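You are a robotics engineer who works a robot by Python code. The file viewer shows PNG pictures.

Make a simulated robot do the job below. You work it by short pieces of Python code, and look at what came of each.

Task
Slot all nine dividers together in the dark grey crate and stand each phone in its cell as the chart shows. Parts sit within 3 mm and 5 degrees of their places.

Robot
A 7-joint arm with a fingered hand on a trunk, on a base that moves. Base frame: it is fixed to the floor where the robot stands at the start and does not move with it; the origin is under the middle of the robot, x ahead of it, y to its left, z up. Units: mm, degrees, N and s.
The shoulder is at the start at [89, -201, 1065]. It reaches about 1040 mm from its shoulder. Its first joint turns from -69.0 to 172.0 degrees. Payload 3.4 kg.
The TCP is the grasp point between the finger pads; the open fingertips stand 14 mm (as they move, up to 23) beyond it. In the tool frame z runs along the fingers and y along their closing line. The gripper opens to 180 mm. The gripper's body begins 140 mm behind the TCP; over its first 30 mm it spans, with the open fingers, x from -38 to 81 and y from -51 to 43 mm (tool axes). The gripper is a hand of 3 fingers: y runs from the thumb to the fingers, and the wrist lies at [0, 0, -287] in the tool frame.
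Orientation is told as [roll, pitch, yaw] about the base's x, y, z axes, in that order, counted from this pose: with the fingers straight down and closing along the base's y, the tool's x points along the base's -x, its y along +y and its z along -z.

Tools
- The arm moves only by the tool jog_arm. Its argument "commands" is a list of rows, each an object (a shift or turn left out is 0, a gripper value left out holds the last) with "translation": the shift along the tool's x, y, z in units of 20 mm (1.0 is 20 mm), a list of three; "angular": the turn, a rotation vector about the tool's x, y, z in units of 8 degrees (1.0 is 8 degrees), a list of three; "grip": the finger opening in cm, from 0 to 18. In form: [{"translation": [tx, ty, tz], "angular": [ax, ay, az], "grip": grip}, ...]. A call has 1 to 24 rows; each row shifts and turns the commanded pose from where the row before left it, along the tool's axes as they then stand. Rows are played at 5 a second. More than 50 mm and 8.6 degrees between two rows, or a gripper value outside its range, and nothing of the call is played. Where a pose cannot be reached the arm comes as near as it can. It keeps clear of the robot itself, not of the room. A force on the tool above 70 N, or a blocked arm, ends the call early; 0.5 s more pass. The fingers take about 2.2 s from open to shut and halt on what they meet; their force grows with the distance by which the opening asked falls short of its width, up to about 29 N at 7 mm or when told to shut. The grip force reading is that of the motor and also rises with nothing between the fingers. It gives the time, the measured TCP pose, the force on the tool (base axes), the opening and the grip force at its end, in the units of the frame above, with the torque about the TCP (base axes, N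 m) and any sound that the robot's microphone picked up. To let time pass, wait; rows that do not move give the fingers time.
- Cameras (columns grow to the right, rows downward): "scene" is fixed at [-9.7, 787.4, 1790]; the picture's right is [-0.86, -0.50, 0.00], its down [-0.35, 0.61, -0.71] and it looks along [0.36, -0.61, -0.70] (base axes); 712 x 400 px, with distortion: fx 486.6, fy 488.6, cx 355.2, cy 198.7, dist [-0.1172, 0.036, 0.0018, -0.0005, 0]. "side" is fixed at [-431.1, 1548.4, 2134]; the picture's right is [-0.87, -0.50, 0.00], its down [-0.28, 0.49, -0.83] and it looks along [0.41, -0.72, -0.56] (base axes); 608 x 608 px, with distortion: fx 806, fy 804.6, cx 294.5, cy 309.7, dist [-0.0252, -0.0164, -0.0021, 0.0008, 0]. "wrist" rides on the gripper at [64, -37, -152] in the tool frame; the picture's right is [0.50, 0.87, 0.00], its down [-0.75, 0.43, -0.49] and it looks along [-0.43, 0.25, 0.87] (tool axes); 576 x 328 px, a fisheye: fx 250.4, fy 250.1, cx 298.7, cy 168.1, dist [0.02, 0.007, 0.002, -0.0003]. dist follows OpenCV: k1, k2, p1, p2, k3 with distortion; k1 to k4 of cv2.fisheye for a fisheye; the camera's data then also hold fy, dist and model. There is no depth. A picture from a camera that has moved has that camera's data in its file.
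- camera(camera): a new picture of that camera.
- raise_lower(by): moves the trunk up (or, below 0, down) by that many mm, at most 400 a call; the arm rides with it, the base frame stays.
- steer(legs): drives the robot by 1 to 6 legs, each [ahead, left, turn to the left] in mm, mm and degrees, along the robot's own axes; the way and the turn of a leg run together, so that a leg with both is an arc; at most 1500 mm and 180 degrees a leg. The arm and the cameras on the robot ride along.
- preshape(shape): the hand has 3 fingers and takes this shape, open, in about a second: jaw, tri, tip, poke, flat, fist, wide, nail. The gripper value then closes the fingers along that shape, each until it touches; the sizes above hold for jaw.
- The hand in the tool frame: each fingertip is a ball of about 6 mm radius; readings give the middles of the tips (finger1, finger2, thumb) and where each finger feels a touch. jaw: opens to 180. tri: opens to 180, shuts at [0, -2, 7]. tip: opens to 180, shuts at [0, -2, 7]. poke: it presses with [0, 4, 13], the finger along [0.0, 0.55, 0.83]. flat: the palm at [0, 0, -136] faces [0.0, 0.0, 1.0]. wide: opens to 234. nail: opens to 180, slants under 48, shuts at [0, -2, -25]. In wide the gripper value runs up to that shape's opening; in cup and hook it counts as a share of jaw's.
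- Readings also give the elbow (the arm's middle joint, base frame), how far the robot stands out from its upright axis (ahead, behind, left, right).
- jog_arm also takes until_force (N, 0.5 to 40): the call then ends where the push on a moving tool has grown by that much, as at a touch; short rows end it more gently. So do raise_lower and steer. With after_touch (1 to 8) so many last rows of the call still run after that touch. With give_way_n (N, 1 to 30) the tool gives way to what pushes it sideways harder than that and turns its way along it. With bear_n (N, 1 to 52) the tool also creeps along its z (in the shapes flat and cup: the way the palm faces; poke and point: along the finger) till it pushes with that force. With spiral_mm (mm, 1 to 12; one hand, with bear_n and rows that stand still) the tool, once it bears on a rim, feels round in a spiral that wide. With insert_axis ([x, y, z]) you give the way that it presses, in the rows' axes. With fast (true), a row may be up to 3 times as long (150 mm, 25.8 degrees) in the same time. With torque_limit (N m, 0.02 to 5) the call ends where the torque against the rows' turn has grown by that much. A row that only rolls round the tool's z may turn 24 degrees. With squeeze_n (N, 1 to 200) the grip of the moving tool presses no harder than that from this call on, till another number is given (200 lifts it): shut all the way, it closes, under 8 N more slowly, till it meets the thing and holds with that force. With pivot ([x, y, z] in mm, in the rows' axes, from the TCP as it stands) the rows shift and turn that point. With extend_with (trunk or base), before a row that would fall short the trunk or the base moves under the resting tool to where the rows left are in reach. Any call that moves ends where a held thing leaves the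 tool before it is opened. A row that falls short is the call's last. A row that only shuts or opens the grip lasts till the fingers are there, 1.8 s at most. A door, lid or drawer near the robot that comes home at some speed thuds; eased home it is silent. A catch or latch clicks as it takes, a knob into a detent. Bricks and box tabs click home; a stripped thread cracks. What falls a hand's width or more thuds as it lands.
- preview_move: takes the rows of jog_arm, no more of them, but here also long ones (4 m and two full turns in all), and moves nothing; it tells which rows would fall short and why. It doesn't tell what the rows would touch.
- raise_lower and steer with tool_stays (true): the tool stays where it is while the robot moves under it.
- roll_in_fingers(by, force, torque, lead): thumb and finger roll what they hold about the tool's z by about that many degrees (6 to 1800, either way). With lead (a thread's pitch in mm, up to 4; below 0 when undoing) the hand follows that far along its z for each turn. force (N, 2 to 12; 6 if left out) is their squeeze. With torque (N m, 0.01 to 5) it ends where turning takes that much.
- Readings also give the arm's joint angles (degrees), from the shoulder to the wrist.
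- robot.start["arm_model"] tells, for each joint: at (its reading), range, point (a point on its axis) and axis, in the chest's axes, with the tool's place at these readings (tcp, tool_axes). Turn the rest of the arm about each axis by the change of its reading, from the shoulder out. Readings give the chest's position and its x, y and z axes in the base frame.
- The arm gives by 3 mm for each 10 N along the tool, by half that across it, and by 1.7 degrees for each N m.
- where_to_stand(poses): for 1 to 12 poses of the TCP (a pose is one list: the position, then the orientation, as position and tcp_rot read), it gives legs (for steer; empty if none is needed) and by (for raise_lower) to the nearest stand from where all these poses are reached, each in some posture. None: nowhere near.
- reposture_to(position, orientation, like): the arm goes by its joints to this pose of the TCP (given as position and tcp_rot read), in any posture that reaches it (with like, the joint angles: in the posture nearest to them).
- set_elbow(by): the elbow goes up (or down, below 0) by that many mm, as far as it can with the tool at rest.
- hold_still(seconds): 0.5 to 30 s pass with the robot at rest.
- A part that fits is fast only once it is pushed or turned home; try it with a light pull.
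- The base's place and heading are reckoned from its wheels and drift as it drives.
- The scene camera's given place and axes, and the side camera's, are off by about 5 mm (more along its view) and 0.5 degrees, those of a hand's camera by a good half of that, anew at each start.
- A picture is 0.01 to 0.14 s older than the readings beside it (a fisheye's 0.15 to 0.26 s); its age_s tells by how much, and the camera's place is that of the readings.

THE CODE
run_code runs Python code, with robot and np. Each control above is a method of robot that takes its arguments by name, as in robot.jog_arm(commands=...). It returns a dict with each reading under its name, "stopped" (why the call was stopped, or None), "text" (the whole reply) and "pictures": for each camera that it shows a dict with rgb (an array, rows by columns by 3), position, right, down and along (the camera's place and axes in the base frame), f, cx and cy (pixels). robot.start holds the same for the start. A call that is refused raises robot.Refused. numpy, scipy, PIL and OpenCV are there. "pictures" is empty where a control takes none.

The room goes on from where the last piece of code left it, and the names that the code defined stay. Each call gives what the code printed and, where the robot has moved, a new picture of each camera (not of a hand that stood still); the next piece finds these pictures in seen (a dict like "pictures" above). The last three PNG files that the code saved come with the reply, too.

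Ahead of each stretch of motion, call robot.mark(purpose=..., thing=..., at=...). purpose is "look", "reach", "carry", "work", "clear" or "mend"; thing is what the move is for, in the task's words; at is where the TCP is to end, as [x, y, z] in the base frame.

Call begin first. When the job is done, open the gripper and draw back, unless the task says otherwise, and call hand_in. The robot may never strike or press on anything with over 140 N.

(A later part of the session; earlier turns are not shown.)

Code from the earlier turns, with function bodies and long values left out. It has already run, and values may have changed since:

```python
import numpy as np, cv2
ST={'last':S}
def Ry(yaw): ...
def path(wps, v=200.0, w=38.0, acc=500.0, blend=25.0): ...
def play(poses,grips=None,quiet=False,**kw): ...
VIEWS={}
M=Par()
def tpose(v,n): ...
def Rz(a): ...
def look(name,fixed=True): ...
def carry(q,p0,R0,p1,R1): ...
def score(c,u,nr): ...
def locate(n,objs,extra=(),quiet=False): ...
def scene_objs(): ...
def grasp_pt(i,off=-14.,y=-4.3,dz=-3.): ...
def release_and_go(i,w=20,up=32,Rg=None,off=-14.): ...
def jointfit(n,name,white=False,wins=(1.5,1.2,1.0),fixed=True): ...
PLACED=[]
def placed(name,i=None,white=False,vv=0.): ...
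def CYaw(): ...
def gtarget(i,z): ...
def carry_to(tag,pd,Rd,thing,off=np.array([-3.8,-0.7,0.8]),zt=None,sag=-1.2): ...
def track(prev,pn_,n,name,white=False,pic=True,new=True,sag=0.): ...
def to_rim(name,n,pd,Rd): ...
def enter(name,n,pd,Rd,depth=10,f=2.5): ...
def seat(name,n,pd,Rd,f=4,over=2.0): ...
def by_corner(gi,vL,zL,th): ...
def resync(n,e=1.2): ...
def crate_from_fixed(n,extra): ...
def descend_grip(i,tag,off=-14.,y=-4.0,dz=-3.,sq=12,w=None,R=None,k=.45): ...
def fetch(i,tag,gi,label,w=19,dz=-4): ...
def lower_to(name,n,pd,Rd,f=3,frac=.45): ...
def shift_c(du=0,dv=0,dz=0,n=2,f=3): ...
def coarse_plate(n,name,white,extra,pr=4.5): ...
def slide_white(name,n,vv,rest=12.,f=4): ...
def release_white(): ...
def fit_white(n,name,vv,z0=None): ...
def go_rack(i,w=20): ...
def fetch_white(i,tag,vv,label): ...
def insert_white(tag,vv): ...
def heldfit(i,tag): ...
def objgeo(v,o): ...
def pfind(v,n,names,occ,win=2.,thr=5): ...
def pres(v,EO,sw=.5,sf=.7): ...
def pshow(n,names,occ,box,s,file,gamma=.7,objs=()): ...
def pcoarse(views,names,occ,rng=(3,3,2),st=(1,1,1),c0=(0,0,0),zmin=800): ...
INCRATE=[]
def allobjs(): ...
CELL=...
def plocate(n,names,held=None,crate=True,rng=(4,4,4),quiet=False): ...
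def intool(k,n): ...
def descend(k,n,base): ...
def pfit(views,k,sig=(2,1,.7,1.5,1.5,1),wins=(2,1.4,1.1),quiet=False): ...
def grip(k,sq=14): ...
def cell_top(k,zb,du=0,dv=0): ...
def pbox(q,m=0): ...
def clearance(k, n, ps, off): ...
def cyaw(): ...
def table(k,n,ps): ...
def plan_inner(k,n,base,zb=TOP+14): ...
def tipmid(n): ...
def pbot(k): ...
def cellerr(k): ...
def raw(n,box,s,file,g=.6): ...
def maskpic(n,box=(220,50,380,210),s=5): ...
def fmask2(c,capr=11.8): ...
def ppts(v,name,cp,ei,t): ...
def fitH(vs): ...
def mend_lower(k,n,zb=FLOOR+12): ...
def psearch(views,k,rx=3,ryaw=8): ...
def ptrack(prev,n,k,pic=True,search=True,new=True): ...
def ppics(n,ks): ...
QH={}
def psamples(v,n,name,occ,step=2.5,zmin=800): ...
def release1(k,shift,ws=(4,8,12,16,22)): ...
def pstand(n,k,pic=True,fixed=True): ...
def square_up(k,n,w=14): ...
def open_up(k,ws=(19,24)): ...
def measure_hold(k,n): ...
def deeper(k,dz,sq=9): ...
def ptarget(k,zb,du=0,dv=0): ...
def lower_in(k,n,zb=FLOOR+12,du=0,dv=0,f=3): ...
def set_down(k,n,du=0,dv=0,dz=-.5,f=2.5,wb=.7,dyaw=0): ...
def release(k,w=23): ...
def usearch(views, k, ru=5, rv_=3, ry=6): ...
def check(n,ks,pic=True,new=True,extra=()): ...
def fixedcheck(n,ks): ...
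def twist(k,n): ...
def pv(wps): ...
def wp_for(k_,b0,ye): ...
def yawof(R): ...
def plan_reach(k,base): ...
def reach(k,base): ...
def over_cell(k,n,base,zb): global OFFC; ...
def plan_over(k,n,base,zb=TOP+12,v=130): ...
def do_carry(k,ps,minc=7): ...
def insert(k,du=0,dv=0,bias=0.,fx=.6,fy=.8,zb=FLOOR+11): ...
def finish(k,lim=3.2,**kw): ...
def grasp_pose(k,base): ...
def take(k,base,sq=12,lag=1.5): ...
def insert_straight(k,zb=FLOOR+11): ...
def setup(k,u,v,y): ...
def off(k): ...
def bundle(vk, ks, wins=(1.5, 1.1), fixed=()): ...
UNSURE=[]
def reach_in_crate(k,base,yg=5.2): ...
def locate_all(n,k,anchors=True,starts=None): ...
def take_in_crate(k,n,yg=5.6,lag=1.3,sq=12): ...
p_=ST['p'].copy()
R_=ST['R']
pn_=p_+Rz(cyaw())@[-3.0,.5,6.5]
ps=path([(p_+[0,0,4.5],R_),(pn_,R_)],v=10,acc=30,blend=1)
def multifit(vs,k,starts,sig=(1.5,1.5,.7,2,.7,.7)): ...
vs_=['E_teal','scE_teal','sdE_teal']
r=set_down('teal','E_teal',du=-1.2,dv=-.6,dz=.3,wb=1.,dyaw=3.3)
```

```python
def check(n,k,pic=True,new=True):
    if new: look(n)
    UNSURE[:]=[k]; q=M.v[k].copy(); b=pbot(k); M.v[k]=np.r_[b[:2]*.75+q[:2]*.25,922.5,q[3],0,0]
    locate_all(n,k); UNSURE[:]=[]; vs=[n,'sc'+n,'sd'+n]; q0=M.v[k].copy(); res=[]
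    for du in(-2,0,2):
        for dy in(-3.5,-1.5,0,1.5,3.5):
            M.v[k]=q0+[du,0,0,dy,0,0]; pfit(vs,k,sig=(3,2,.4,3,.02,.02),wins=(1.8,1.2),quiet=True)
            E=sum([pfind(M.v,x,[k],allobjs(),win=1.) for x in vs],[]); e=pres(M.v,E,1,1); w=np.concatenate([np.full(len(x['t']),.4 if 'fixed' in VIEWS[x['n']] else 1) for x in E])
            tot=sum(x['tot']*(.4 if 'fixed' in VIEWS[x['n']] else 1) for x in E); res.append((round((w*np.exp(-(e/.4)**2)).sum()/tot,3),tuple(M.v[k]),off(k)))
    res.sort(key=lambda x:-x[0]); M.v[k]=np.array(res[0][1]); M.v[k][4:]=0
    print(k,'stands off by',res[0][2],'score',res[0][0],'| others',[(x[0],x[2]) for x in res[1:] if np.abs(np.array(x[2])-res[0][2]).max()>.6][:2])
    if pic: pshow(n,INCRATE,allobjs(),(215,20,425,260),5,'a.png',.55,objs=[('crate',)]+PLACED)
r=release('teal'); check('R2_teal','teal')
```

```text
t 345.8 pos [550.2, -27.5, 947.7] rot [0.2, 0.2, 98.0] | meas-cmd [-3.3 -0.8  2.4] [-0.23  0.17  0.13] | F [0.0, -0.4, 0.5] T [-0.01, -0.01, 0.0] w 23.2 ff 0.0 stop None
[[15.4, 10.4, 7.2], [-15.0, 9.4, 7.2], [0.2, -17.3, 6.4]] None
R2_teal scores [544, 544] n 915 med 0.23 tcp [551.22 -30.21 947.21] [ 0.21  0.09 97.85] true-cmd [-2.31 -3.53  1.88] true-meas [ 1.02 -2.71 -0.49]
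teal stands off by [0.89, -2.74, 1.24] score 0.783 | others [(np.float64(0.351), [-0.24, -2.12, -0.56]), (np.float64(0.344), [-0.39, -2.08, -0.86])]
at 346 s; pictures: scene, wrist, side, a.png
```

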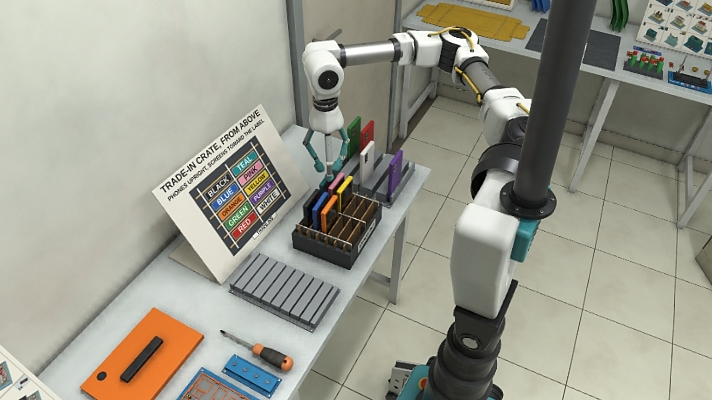

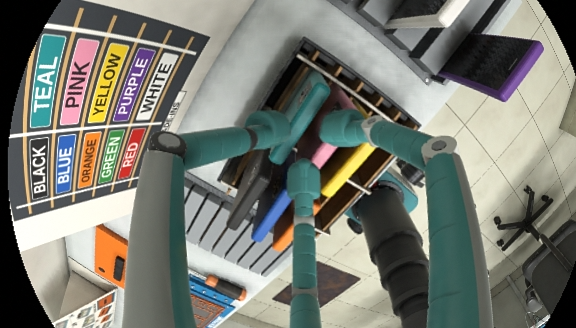

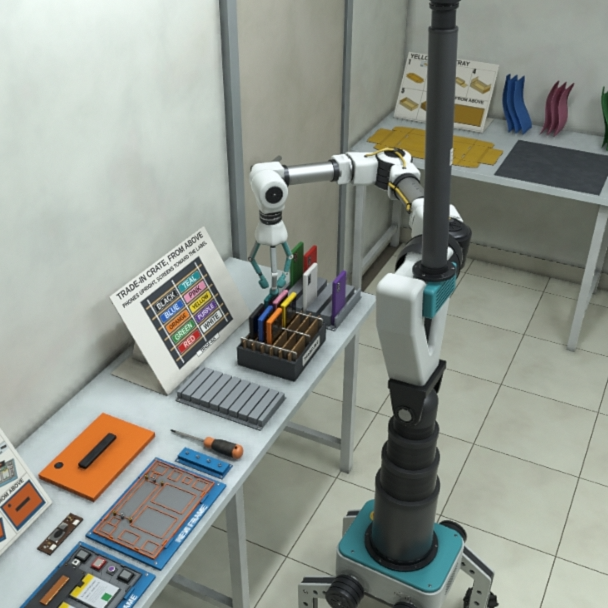

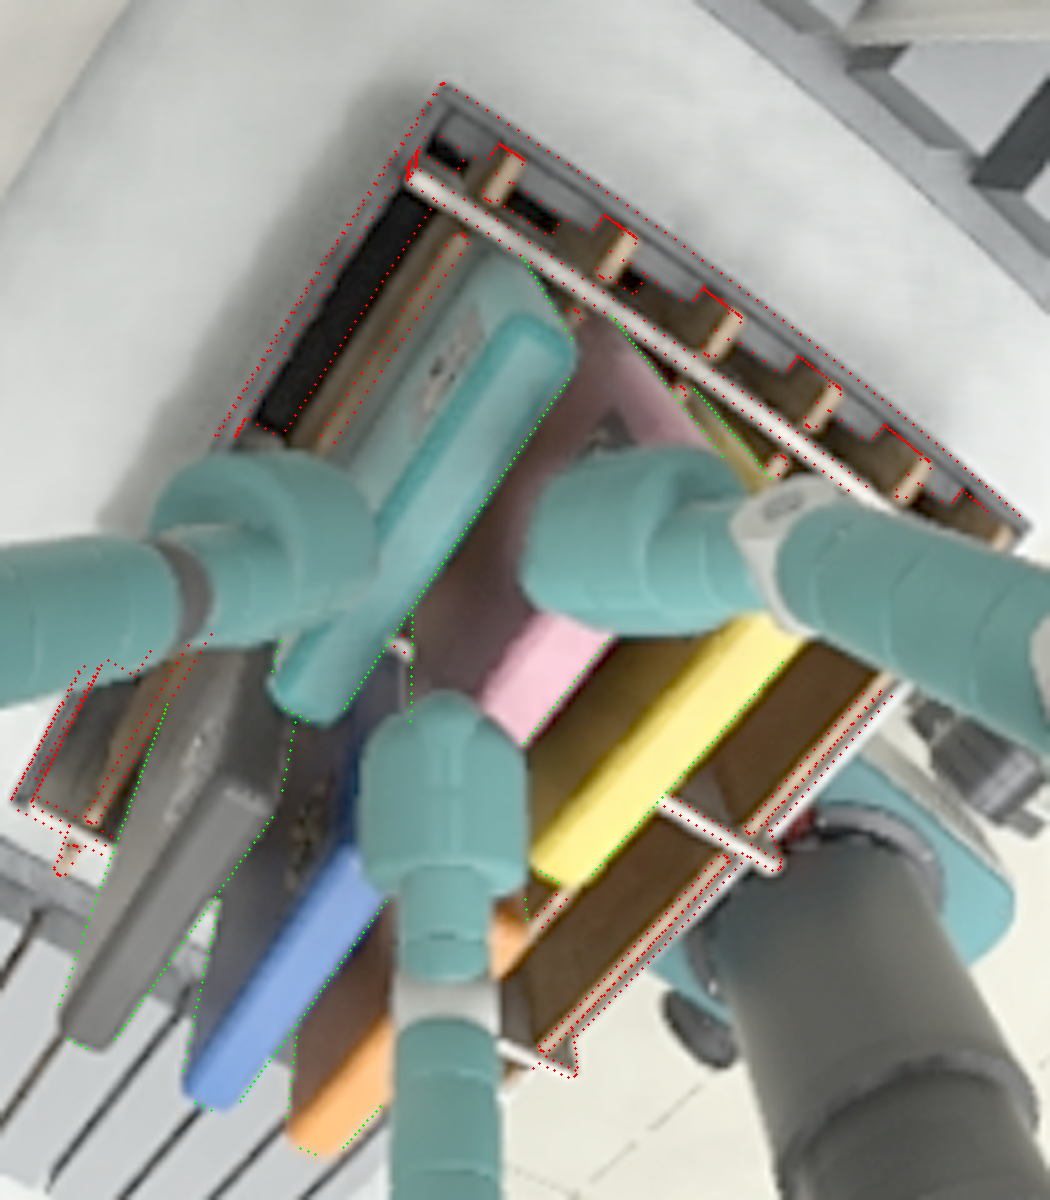

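```python
def retake(k,n,base,yg=5.0,lag=-.8,sq=5,tag='3'):
    p,R=tpose(M.v,n); c=VIEWS[n]; Rg=Ry(cyaw()+base+.4); pg=M.v[k][:3]+Rg[:,1]*yg; pg[2]=922.3; pn=pg+(c['cp']-p); pn[2]+=lag; Rn=Rg@R.T@c['cR']
    print('in tool',intool(k,n),'move',(pn-ST['p']).round(1)); mid=pn.copy(); mid[2]=ST['p'][2]-8
    robot.mark(purpose='mend',thing=k+' phone',at=pg.round(1).tolist())
    ps=path([(mid,Rn),(pn,Rn)],v=22,w=8,acc=100,blend=2); r=play(ps+[ps[-1]],[28]*(len(ps)+1),until_force=2.5)
    if r['stopped']: return r
    r=play([(pn,Rn)]*4,[0]*4,squeeze_n=sq); print(r['fingertips'],r.get('touch')); INCRATE.remove(k); n='H'+tag+'_'+k
    look(n); locate_all(n,k); multifit([n],k,[[0,0,0,0,0,0],[1.5,0,0,0,0,.5],[-1.5,0,0,0,0,-.5],[0,0,0,-2.5,0,0],[0,0,0,2.5,0,0]],sig=(1.5,1,.4,2,.3,.5)); print('in tool',intool(k,n),*cellerr(k)); ppics(n,[k]); return r
r=retake('teal','R2_teal',90)
```

```text
in tool [ 1.64 -5.99 24.75] move [  1.1  -1.3 -25.7]
t 347.7 pos [550.8, -29.4, 923.0] rot [-0.1, -0.1, 95.4] | meas-cmd [-3.8 -1.4  3.4] [-0.    0.11  0.41] | F [0.3, 0.4, 0.4] T [-0.02, 0.01, 0.02] w 29.1 ff 0.0 stop None
t 349.5 pos [552.7, -30.2, 922.8] rot [0.0, -0.1, 95.4] | meas-cmd [-1.9 -2.2  3.2] [-0.01  0.21  0.41] | F [-0.4, 0.6, -0.4] T [0.06, -0.01, 0.06] w 16.9 ff 5.2 stop None
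[[8.3, 6.0, 4.7], [-4.4, 6.6, 6.3], [0.3, -16.3, 6.9]] [[8.3, 1.0, 5.1], [-5.6, 1.0, 7.1], [0.5, -12.0, 6.9]]
H3_teal scores [522, 522] n 993 med 0.28 tcp [553.36 -32.53 922.07] [-0.02 -0.19 95.41] true-cmd [-1.27 -4.56  2.45] true-meas [ 0.66 -2.33 -0.73]
1.574 [557.77 -31.56 922.11   7.06   0.02   0.26] [  0.62  -3.25 768.11] [  1.32  -3.27 922.11] 2.49
1.701 [558.89 -32.12 922.6    8.1   -0.01   0.77] [  0.32  -4.06 768.61] [  2.4   -3.91 922.6 ] 3.53
1.557 [557.42 -31.37 921.93   6.81  -0.15   0.  ] [  1.    -3.46 767.93] [  0.99  -3.04 921.93] 2.24
1.551 [557.19 -31.15 921.91   6.22   0.04   0.1 ] [  0.5   -2.7  767.91] [  0.77  -2.81 921.91] 1.65
1.658 [558.67 -32.14 922.54   8.26  -0.06   0.45] [  0.97  -4.16 768.55] [  2.18  -3.91 922.54] 3.69
in tool [ 0.11 -5.55 -0.53] [  0.32  -4.06 768.61] [  2.4   -3.91 922.6 ] 3.53
at 350 s; pictures: scene, wrist, side, a.png, b.png
```

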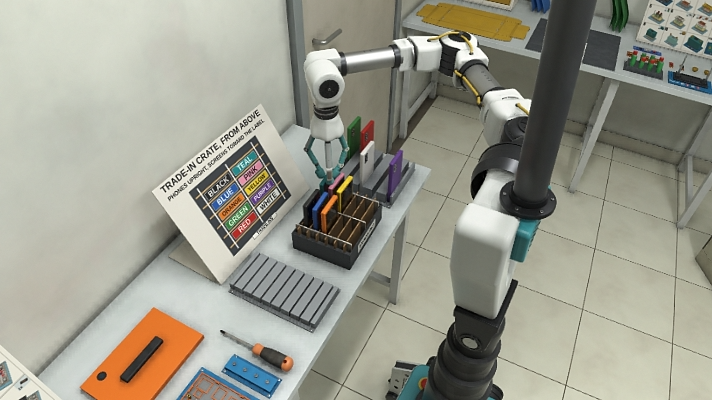

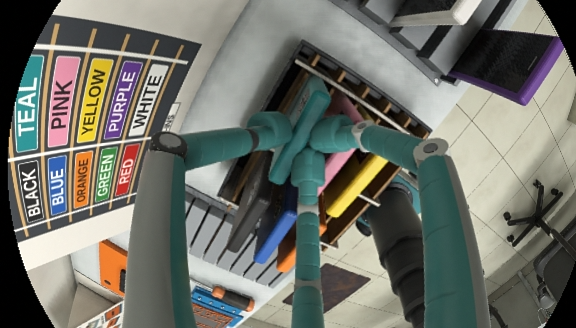

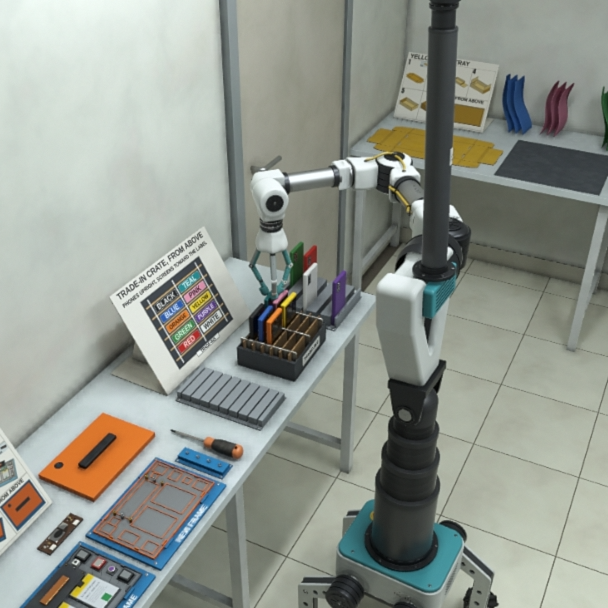

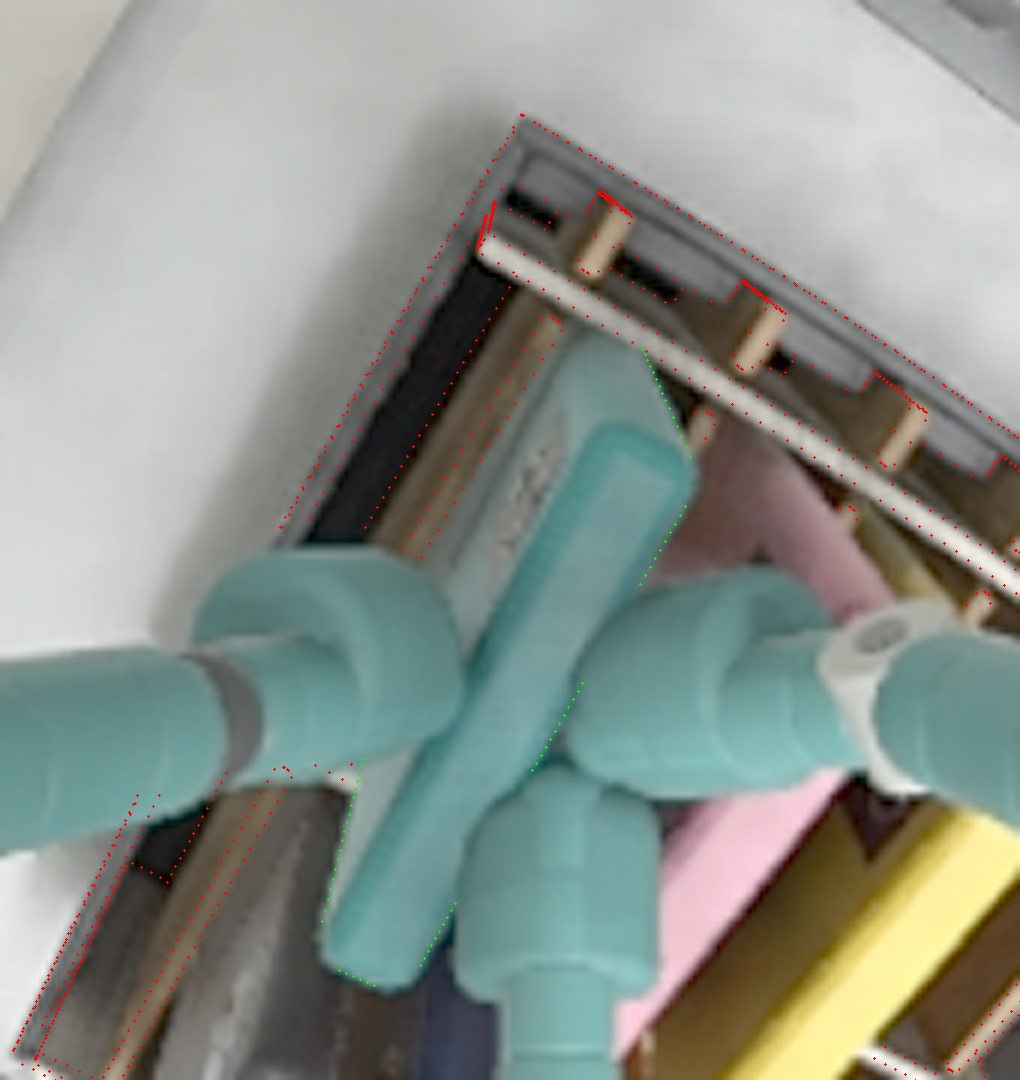

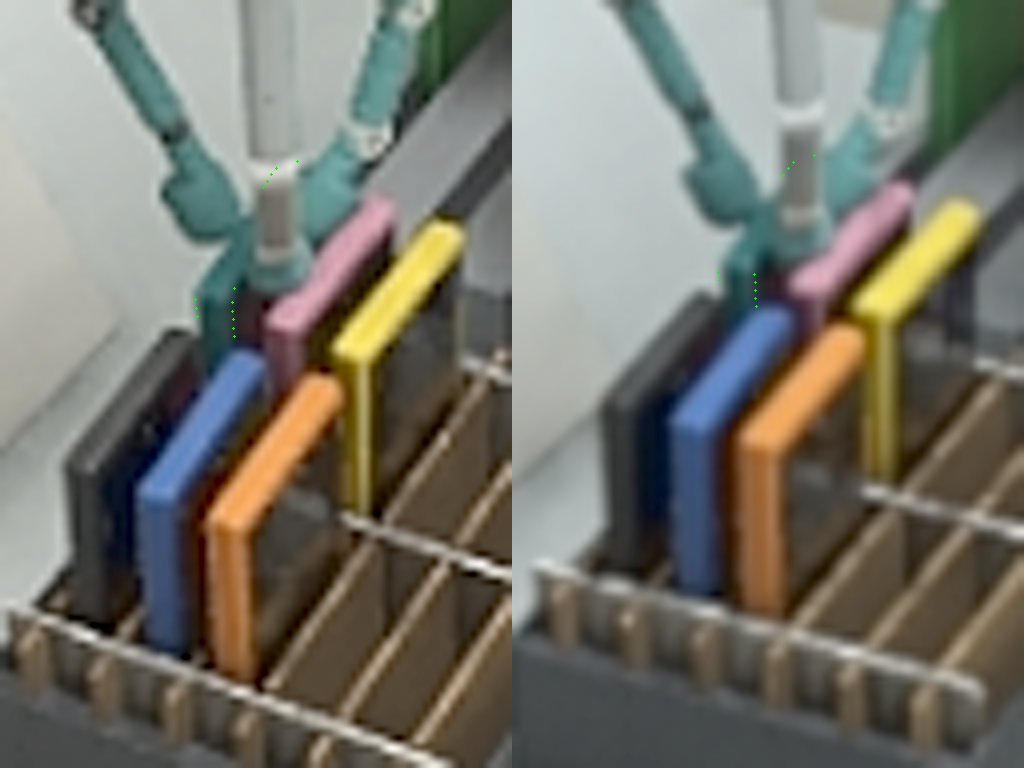

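```python
p_=ST['p'].copy(); R_=ST['R']; pn_=p_+Rz(cyaw())@[-.6,3.4,5.0]; Rn_=Rz(-1.8)@R_
robot.mark(purpose='mend',thing='teal phone',at=pn_.round(1).tolist())
ps=path([(p_+[0,0,3.5],R_),(pn_,Rn_)],v=10,w=4,acc=30,blend=1); r=play(ps+[ps[-1]]*2); print(r['fingertips'],r.get('touch'))
STARTS=[[0,0,0,0,0,0],[1,0,0,2.5,0,0],[-1,0,0,-2.5,0,0],[0,0,0,0,0,.7],[0,0,0,0,0,-.7],[0,0,0,0,.8,0],[0,0,0,0,-.8,0]]
def ptrack(prev,n,k,pic=True,search=True,new=True):
    if new: look(n); QH[n]=M.v[k].copy()
    q=QH[n]; pp,Rp=tpose(M.v,prev); M.v[k]=carry(q,pp,Rp,*tpose(M.v,n))
    locate_all(n,k); p,R=tpose(M.v,n); M.v[k]=carry(q,pp,Rp,p,R); M.v[k][:3]+=R@(tipmid(n)-tipmid(prev))*.5; q1=M.v[k].copy()
    vs=[n,'sc'+n,'sd'+n]
    if search: psearch(vs,k)
    q0=M.v[k].copy(); res=[]
    for d in (STARTS if search else STARTS[:1]+STARTS[3:5]):
        M.v[k]=q0+np.array(d,float); pfit(vs,k,sig=(1.5,1.5,.6,2,.7,.7),wins=(1.8,1.3,1.0),quiet=True)
        E=sum([pfind(M.v,x,[k],allobjs(),win=1.) for x in vs],[]); e=pres(M.v,E,1,1); w=np.concatenate([np.full(len(x['t']),.5 if 'fixed' in VIEWS[x['n']] else 1) for x in E])
        tot=sum(x['tot']*(.5 if 'fixed' in VIEWS[x['n']] else 1) for x in E); res.append((round(float((w*np.exp(-(e/.4)**2)).sum()/tot),3),tuple(M.v[k]),cellerr(k)[0][:2].round(1).tolist()))
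    res.sort(key=lambda x:-x[0]); M.v[k]=np.array(res[0][1]); print('fits',[(x[0],x[2]) for x in res])
    print('change in hand',(M.v[k]-q1).round(2),'in tool',intool(k,n),'twist',round(twist(k,n),1),'tilt',M.v[k][4:].round(2),'| cell error bottom, top, yaw',*cellerr(k))
    if pic: ppics(n,[k])
ptrack('H3_teal','E3_teal','teal')
```

```text
t 351.5 pos [552.2, -28.2, 928.3] rot [0.0, 0.4, 93.5] | meas-cmd [-1.6 -3.6  3.7] [-0.51  0.18  0.31] | F [0.3, 0.1, -2.8] T [-0.02, 0.03, -0.04] w 16.3 ff 4.9 stop None
[[9.4, 5.4, 6.3], [-5.3, 5.2, 7.8], [0.1, -17.3, 7.6]] [[8.1, 0.1, 5.9], [-5.8, 0.0, 6.9], [-0.5, -12.7, 7.6]]
E3_teal scores [515, 402] n 910 med 0.23 tcp [552.75 -28.61 927.98] [-0.02  0.25 93.52] true-cmd [-1.01 -3.98  3.36] true-meas [ 0.55 -0.41 -0.32]
top search [ 0.6  1.   0.  -1.   0.   0. ]
fits [(0.619, [1.9, 1.7]), (0.611, [2.3, 1.2]), (0.6, [1.9, 1.3]), (0.579, [2.0, -1.5]), (0.577, [-1.2, 1.5]), (0.562, [-1.1, 1.6]), (0.5, [2.6, -0.4])]
change in hand [ 0.36  0.18 -0.01 -1.5   1.06 -0.39] in tool [-0.04 -6.42 -0.52] twist 1.2 tilt [0.62 0.4 ] | cell error bottom, top, yaw [  1.87   1.66 774.52] [  2.97   0.01 928.5 ] 0.15
at 351 s; pictures: scene, wrist, side, a.png, b.png
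```

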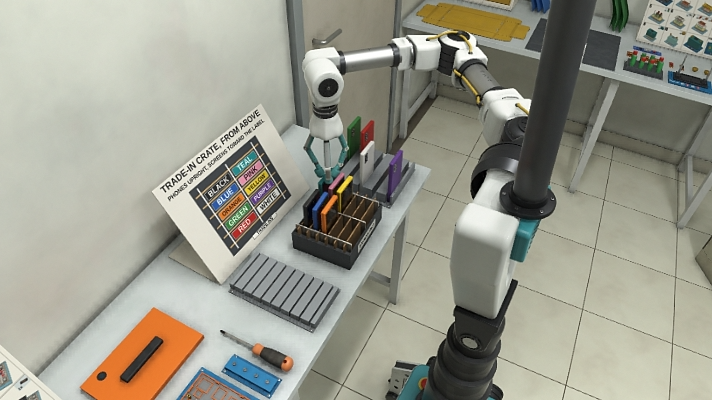

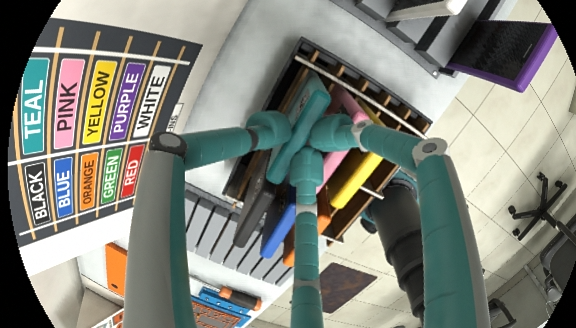

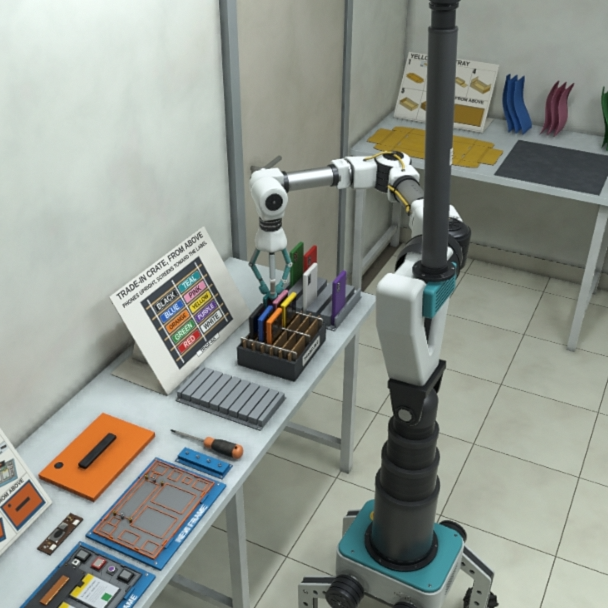

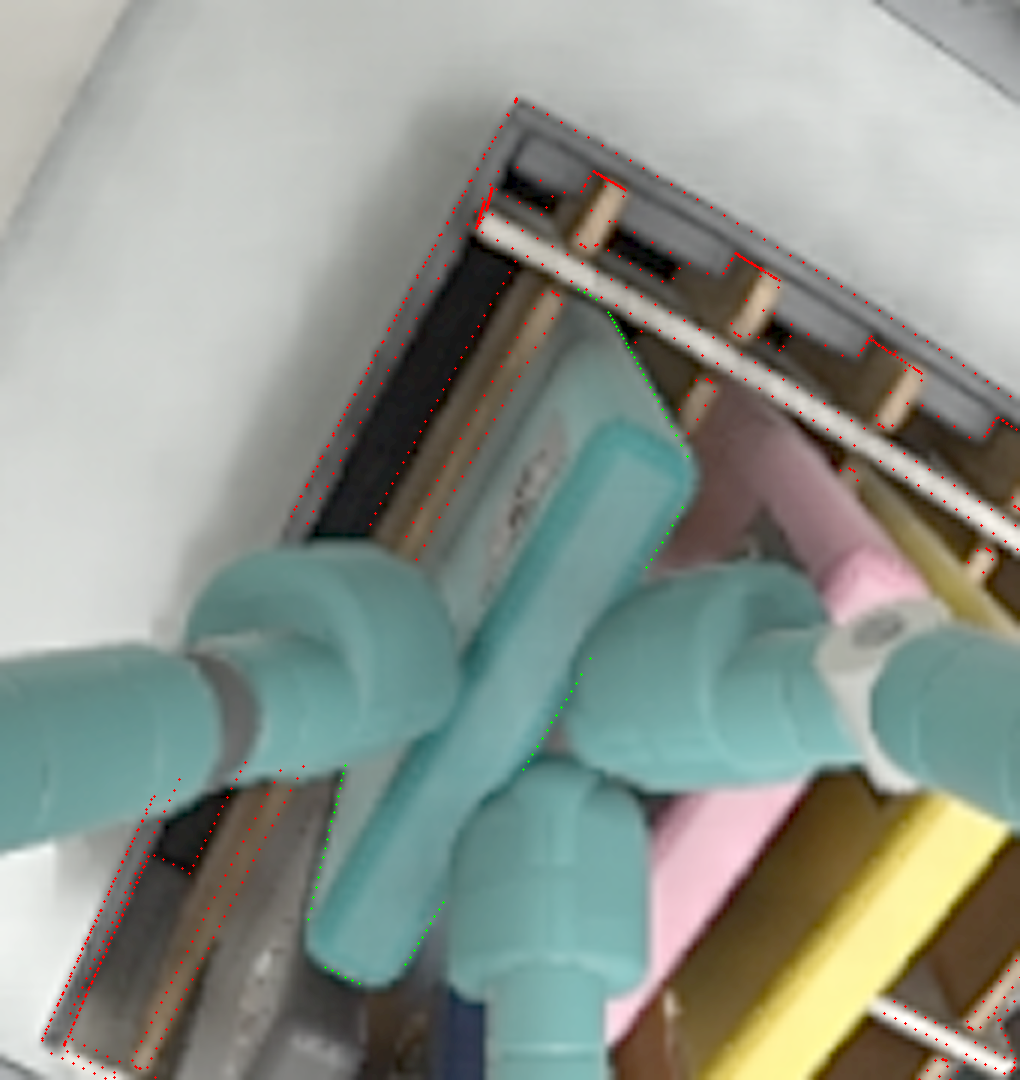

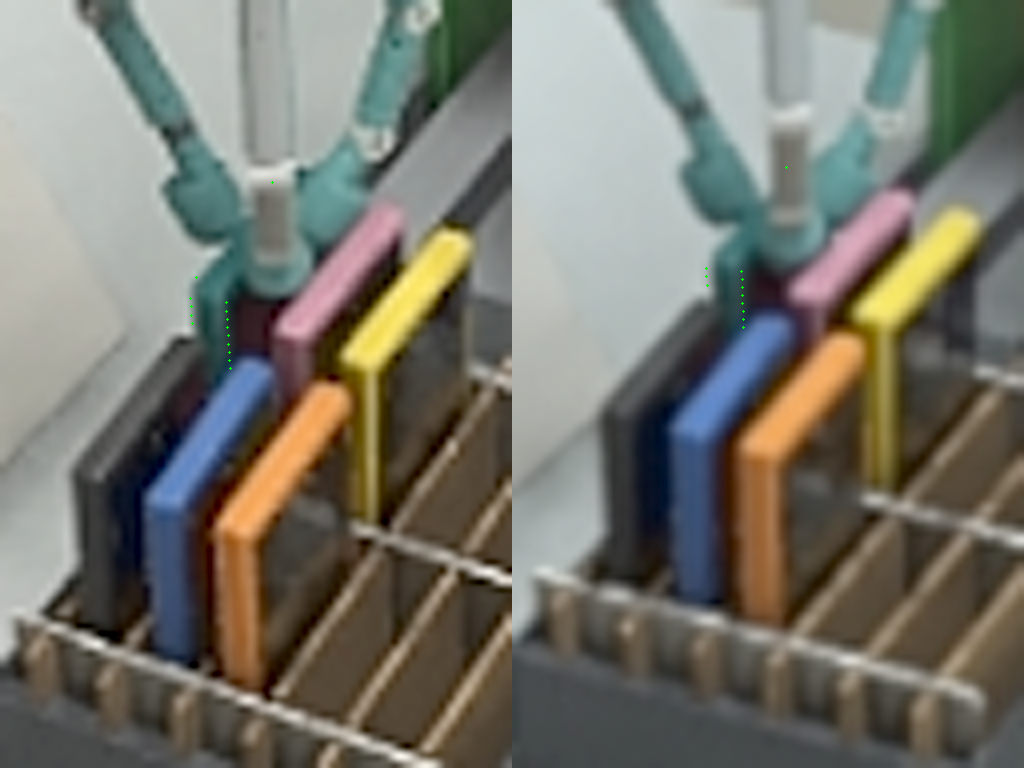

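```python
r=set_down('teal','E3_teal',du=.3,dv=1.5,dz=.3,wb=1.)
```

```text
shift [-1.6 -0.2] down 5.4
t 353.0 pos [550.4, -27.7, 923.6] rot [-0.1, 0.4, 93.5] | meas-cmd [-1.8 -2.8  4.4] [-0.5   0.08  0.31] | F [0.1, 0.4, -1.8] T [-0.03, -0.01, 0.01] w 16.5 ff 4.7 stop None
F_teal scores [525, 523] n 924 med 0.22 tcp [551.63 -29.64 922.22] [-0.04  0.21 93.47] true-cmd [-0.58 -4.72  3.02] true-meas [ 1.23 -1.94 -1.38]
fits [(0.659, [-0.2, -1.8]), (0.632, [-0.5, -1.6]), (0.561, [-0.9, -1.3])]
change in hand [ 0.07 -0.66  0.35  1.14 -0.7   0.43] in tool [ 0.62 -6.62 -0.87] twist 2.3 tilt [-0.05  0.82] | cell error bottom, top, yaw [ -0.23  -1.78 769.11] [  1.96  -1.6  923.09] 1.23
at 353 s; pictures: scene, wrist, side, a.png, b.png
```

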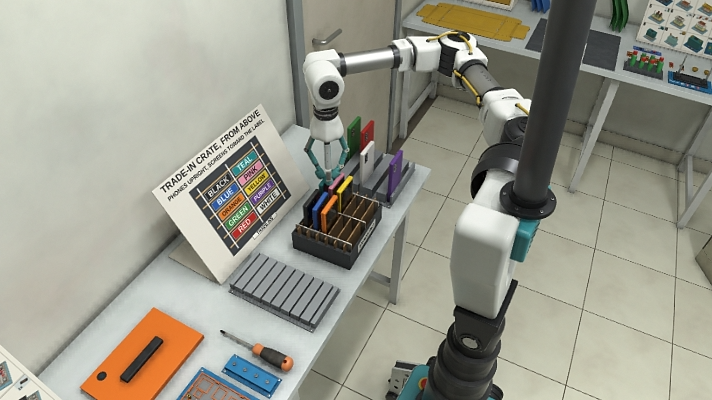

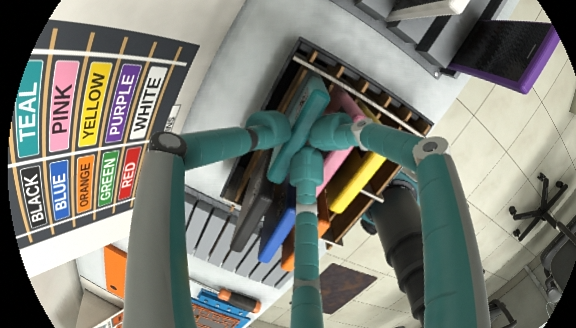

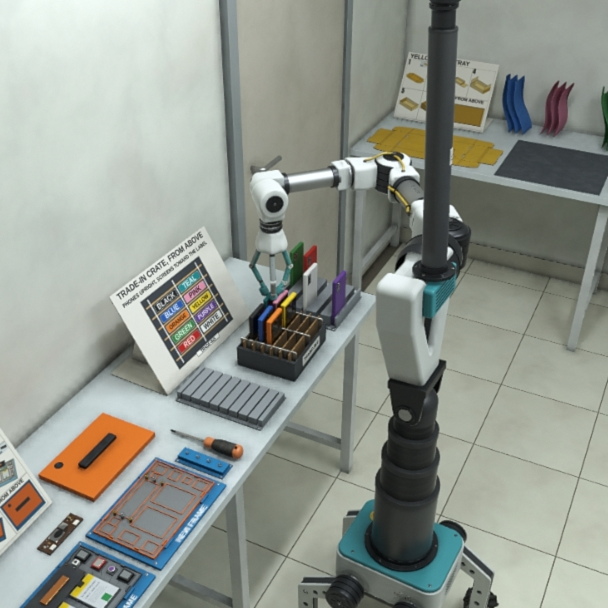

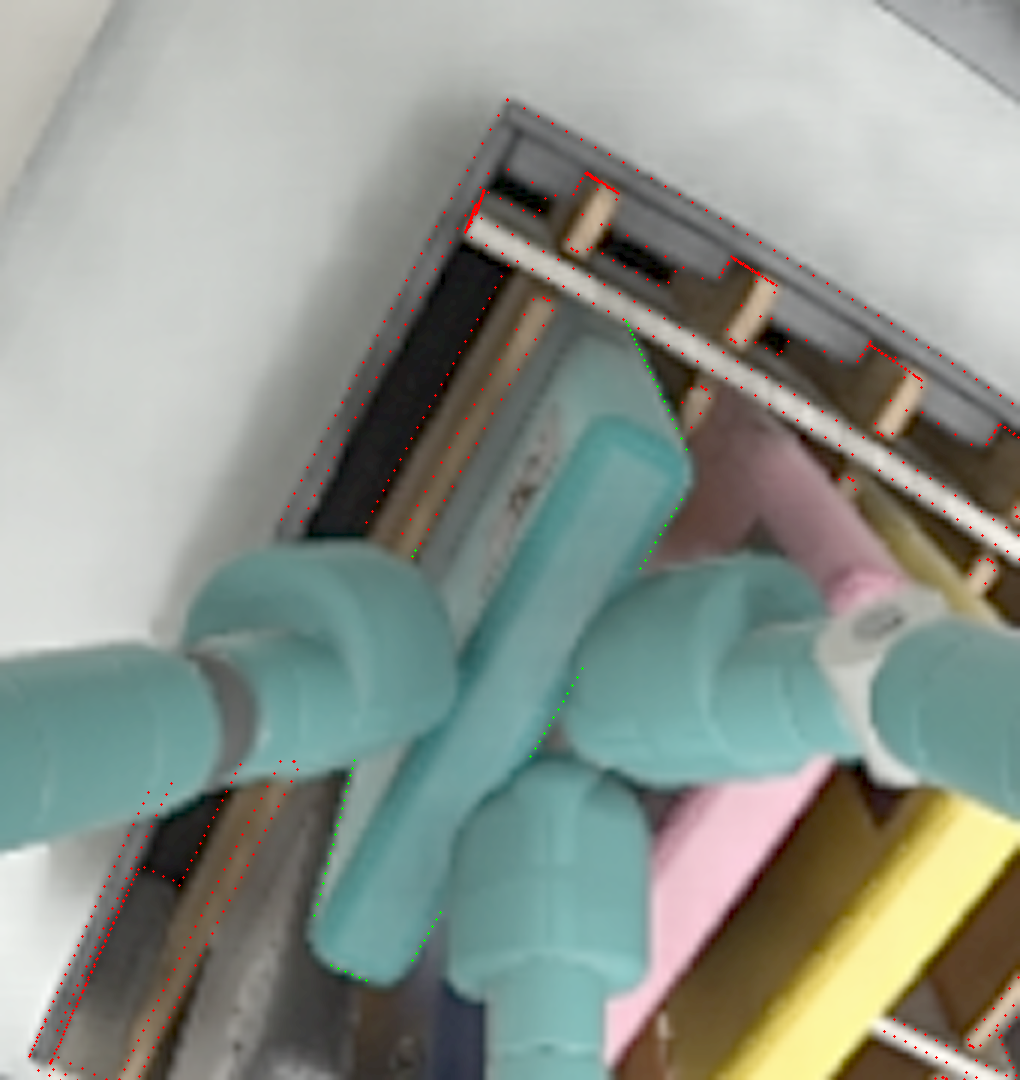

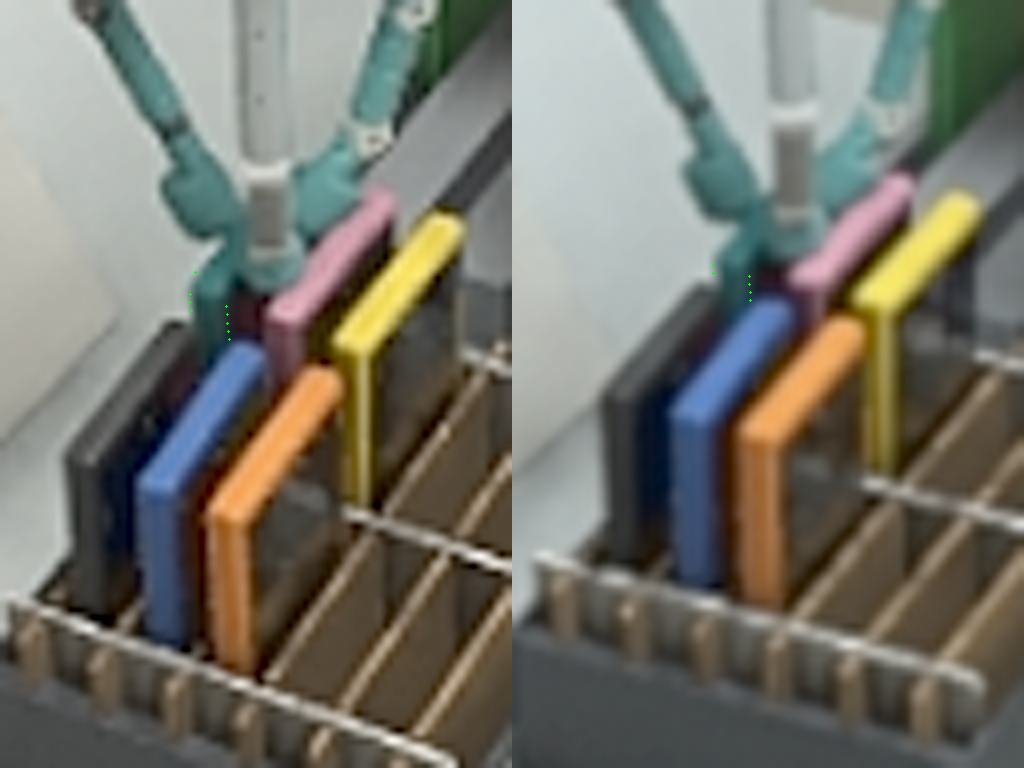

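```python
p_=ST['p'].copy(); R_=ST['R']; d_=Rz(cyaw())@[0,1.1,0]
robot.mark(purpose='mend',thing='teal phone',at=(p_+d_).round(1).tolist())
r=play([(p_+d_*.4+[0,0,.7],R_),(p_+d_+[0,0,.7],R_),(p_+d_+[0,0,.3],R_),(p_+d_-[0,0,.3],R_),(p_+d_-[0,0,.3],R_)])
ptrack('F_teal','F4_teal','teal',search=False,pic=False)
b_=cellerr('teal')[0]
if np.hypot(b_[0]+.4,b_[1])<1.9: r=release('teal'); check('R3_teal','teal')
```

```text
t 354.1 pos [550.1, -25.9, 923.4] rot [-0.1, 0.4, 93.5] | meas-cmd [-2.  -2.1  4.5] [-0.5   0.08  0.31] | F [0.3, -0.6, -0.1] T [-0.03, -0.01, 0.01] w 16.5 ff 5.5 stop None
F4_teal scores [515, 518] n 918 med 0.24 tcp [551.94 -27.69 921.92] [-0.04  0.28 93.48] true-cmd [-0.17 -3.87  3.02] true-meas [ 1.84 -1.79 -1.48]
fits [(0.736, [-2.2, 0.3]), (0.675, [-0.1, -1.2]), (0.603, [-0.8, -0.6])]
change in hand [ 0.01 -0.12 -0.09  0.08  0.22  0.97] in tool [ 0.74 -6.79 -0.77] twist 2.4 tilt [0.09 1.78] | cell error bottom, top, yaw [ -2.2    0.33 768.78] [  2.6   0.2 922.7] 1.32
t 357.0 pos [549.9, -25.2, 948.8] rot [-0.1, 0.4, 93.5] | meas-cmd [-2.2 -1.4  3.9] [-0.5   0.08  0.31] | F [0.1, -0.2, -0.2] T [0.02, 0.03, -0.02] w 23.8 ff 0.1 stop None
[[16.5, 10.0, 6.7], [-15.3, 9.1, 7.2], [0.1, -17.3, 7.6]] None
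R3_teal scores [540, 540] n 941 med 0.23 tcp [551.05 -28.36 946.98] [ 0.05  0.26 93.49] true-cmd [-1.07 -4.54  2.08] true-meas [ 1.15 -3.16 -1.82]
teal stands off by [-1.19, -0.11, 2.19] score 0.675 | others [(np.float64(0.606), [1.08, -1.38, 2.23]), (np.float64(0.593), [1.1, -1.33, 2.08])]
at 357 s; pictures: scene, wrist, side, a.png
```

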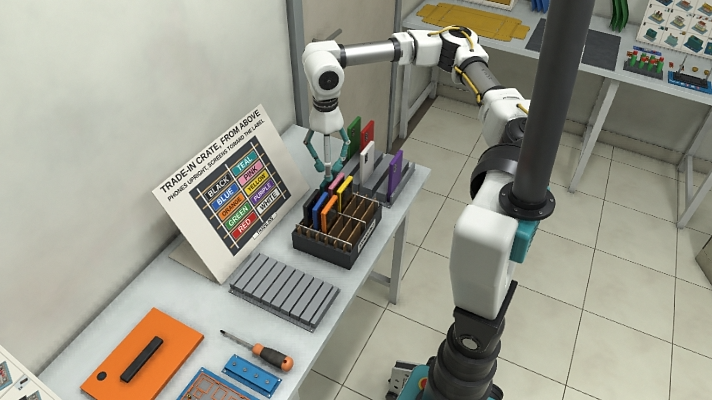

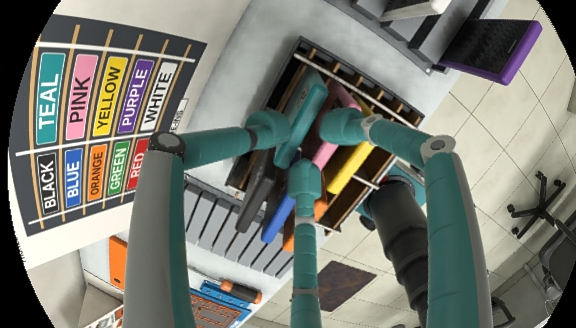

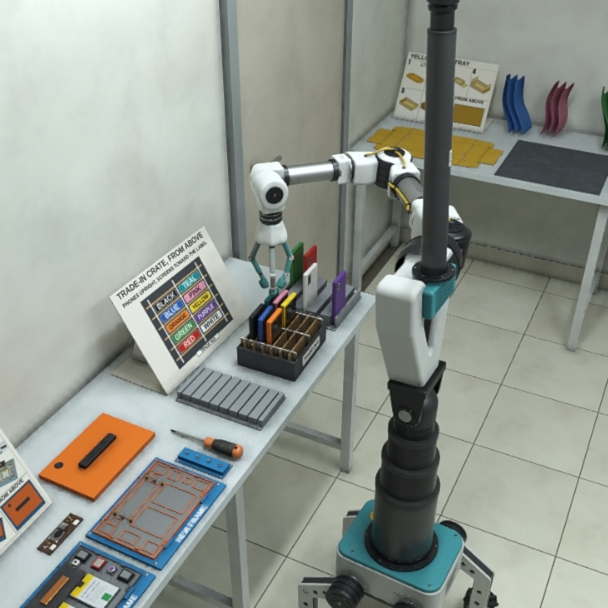

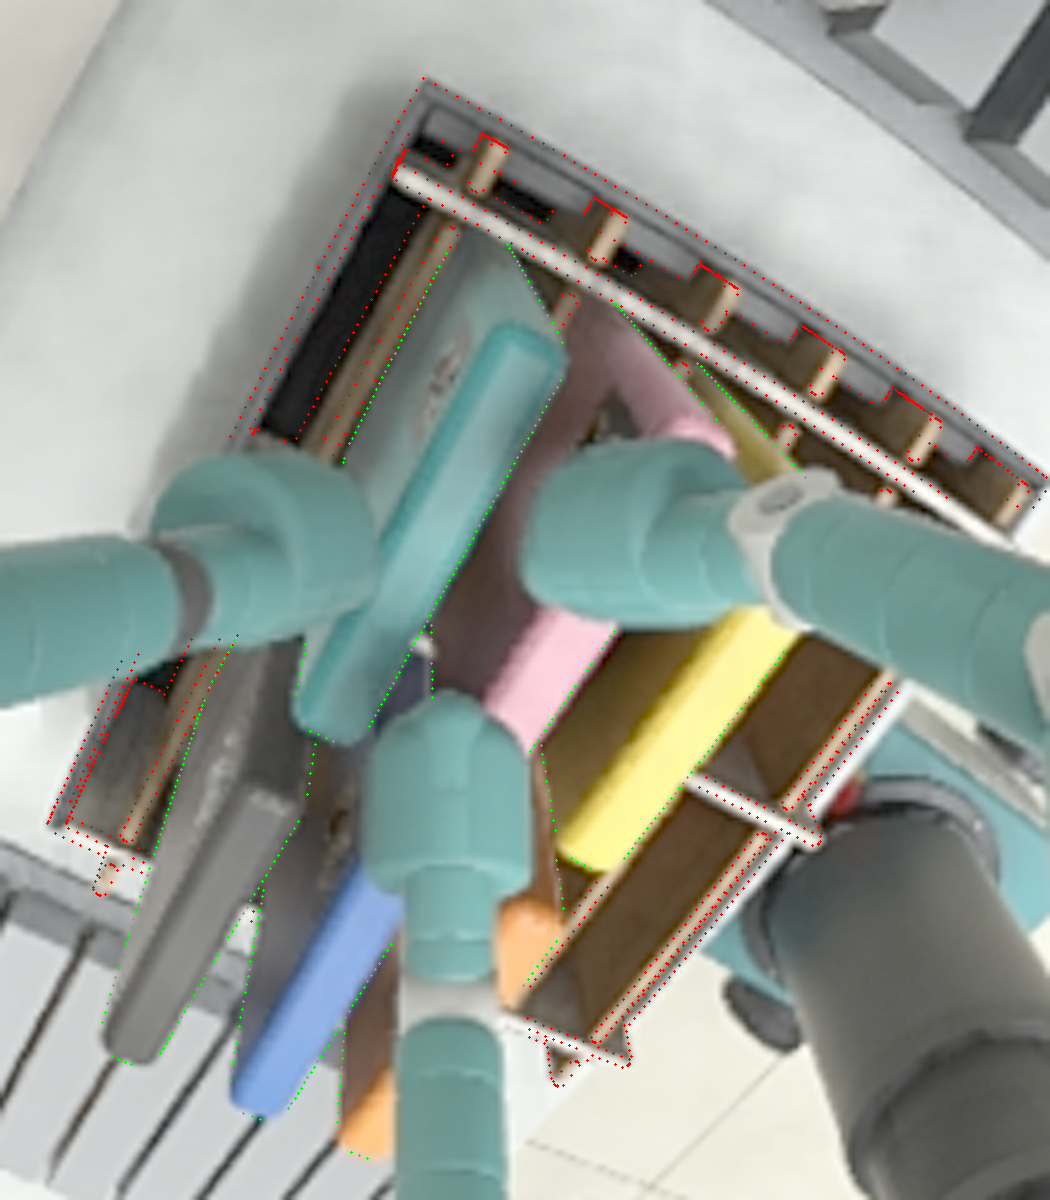

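```python
from PIL import Image
import cv2
a=robot.camera(camera='scene')['pictures']['scene']['rgb']; b=robot.camera(camera='side')['pictures']['side']['rgb']; c=robot.camera(camera='wrist')['pictures']['wrist']['rgb']
Image.fromarray(cv2.resize(a,None,fx=2,fy=2,interpolation=cv2.INTER_CUBIC)).save('a.png')
Image.fromarray(cv2.resize(b,None,fx=2,fy=2,interpolation=cv2.INTER_CUBIC)).save('b.png')
Image.fromarray(cv2.resize(c,None,fx=2,fy=2,interpolation=cv2.INTER_CUBIC)).save('c.png')
print(CELL)
```

```text
{'black': (2, 1), 'blue': (1, 1), 'orange': (0, 1), 'green': (-1, 1), 'red': (-2, 1), 'teal': (2, -1), 'pink': (1, -1), 'yellow': (0, -1), 'purple': (-1, -1), 'white': (-2, -1)}
at 357 s; pictures: a.png, b.png, c.png
```

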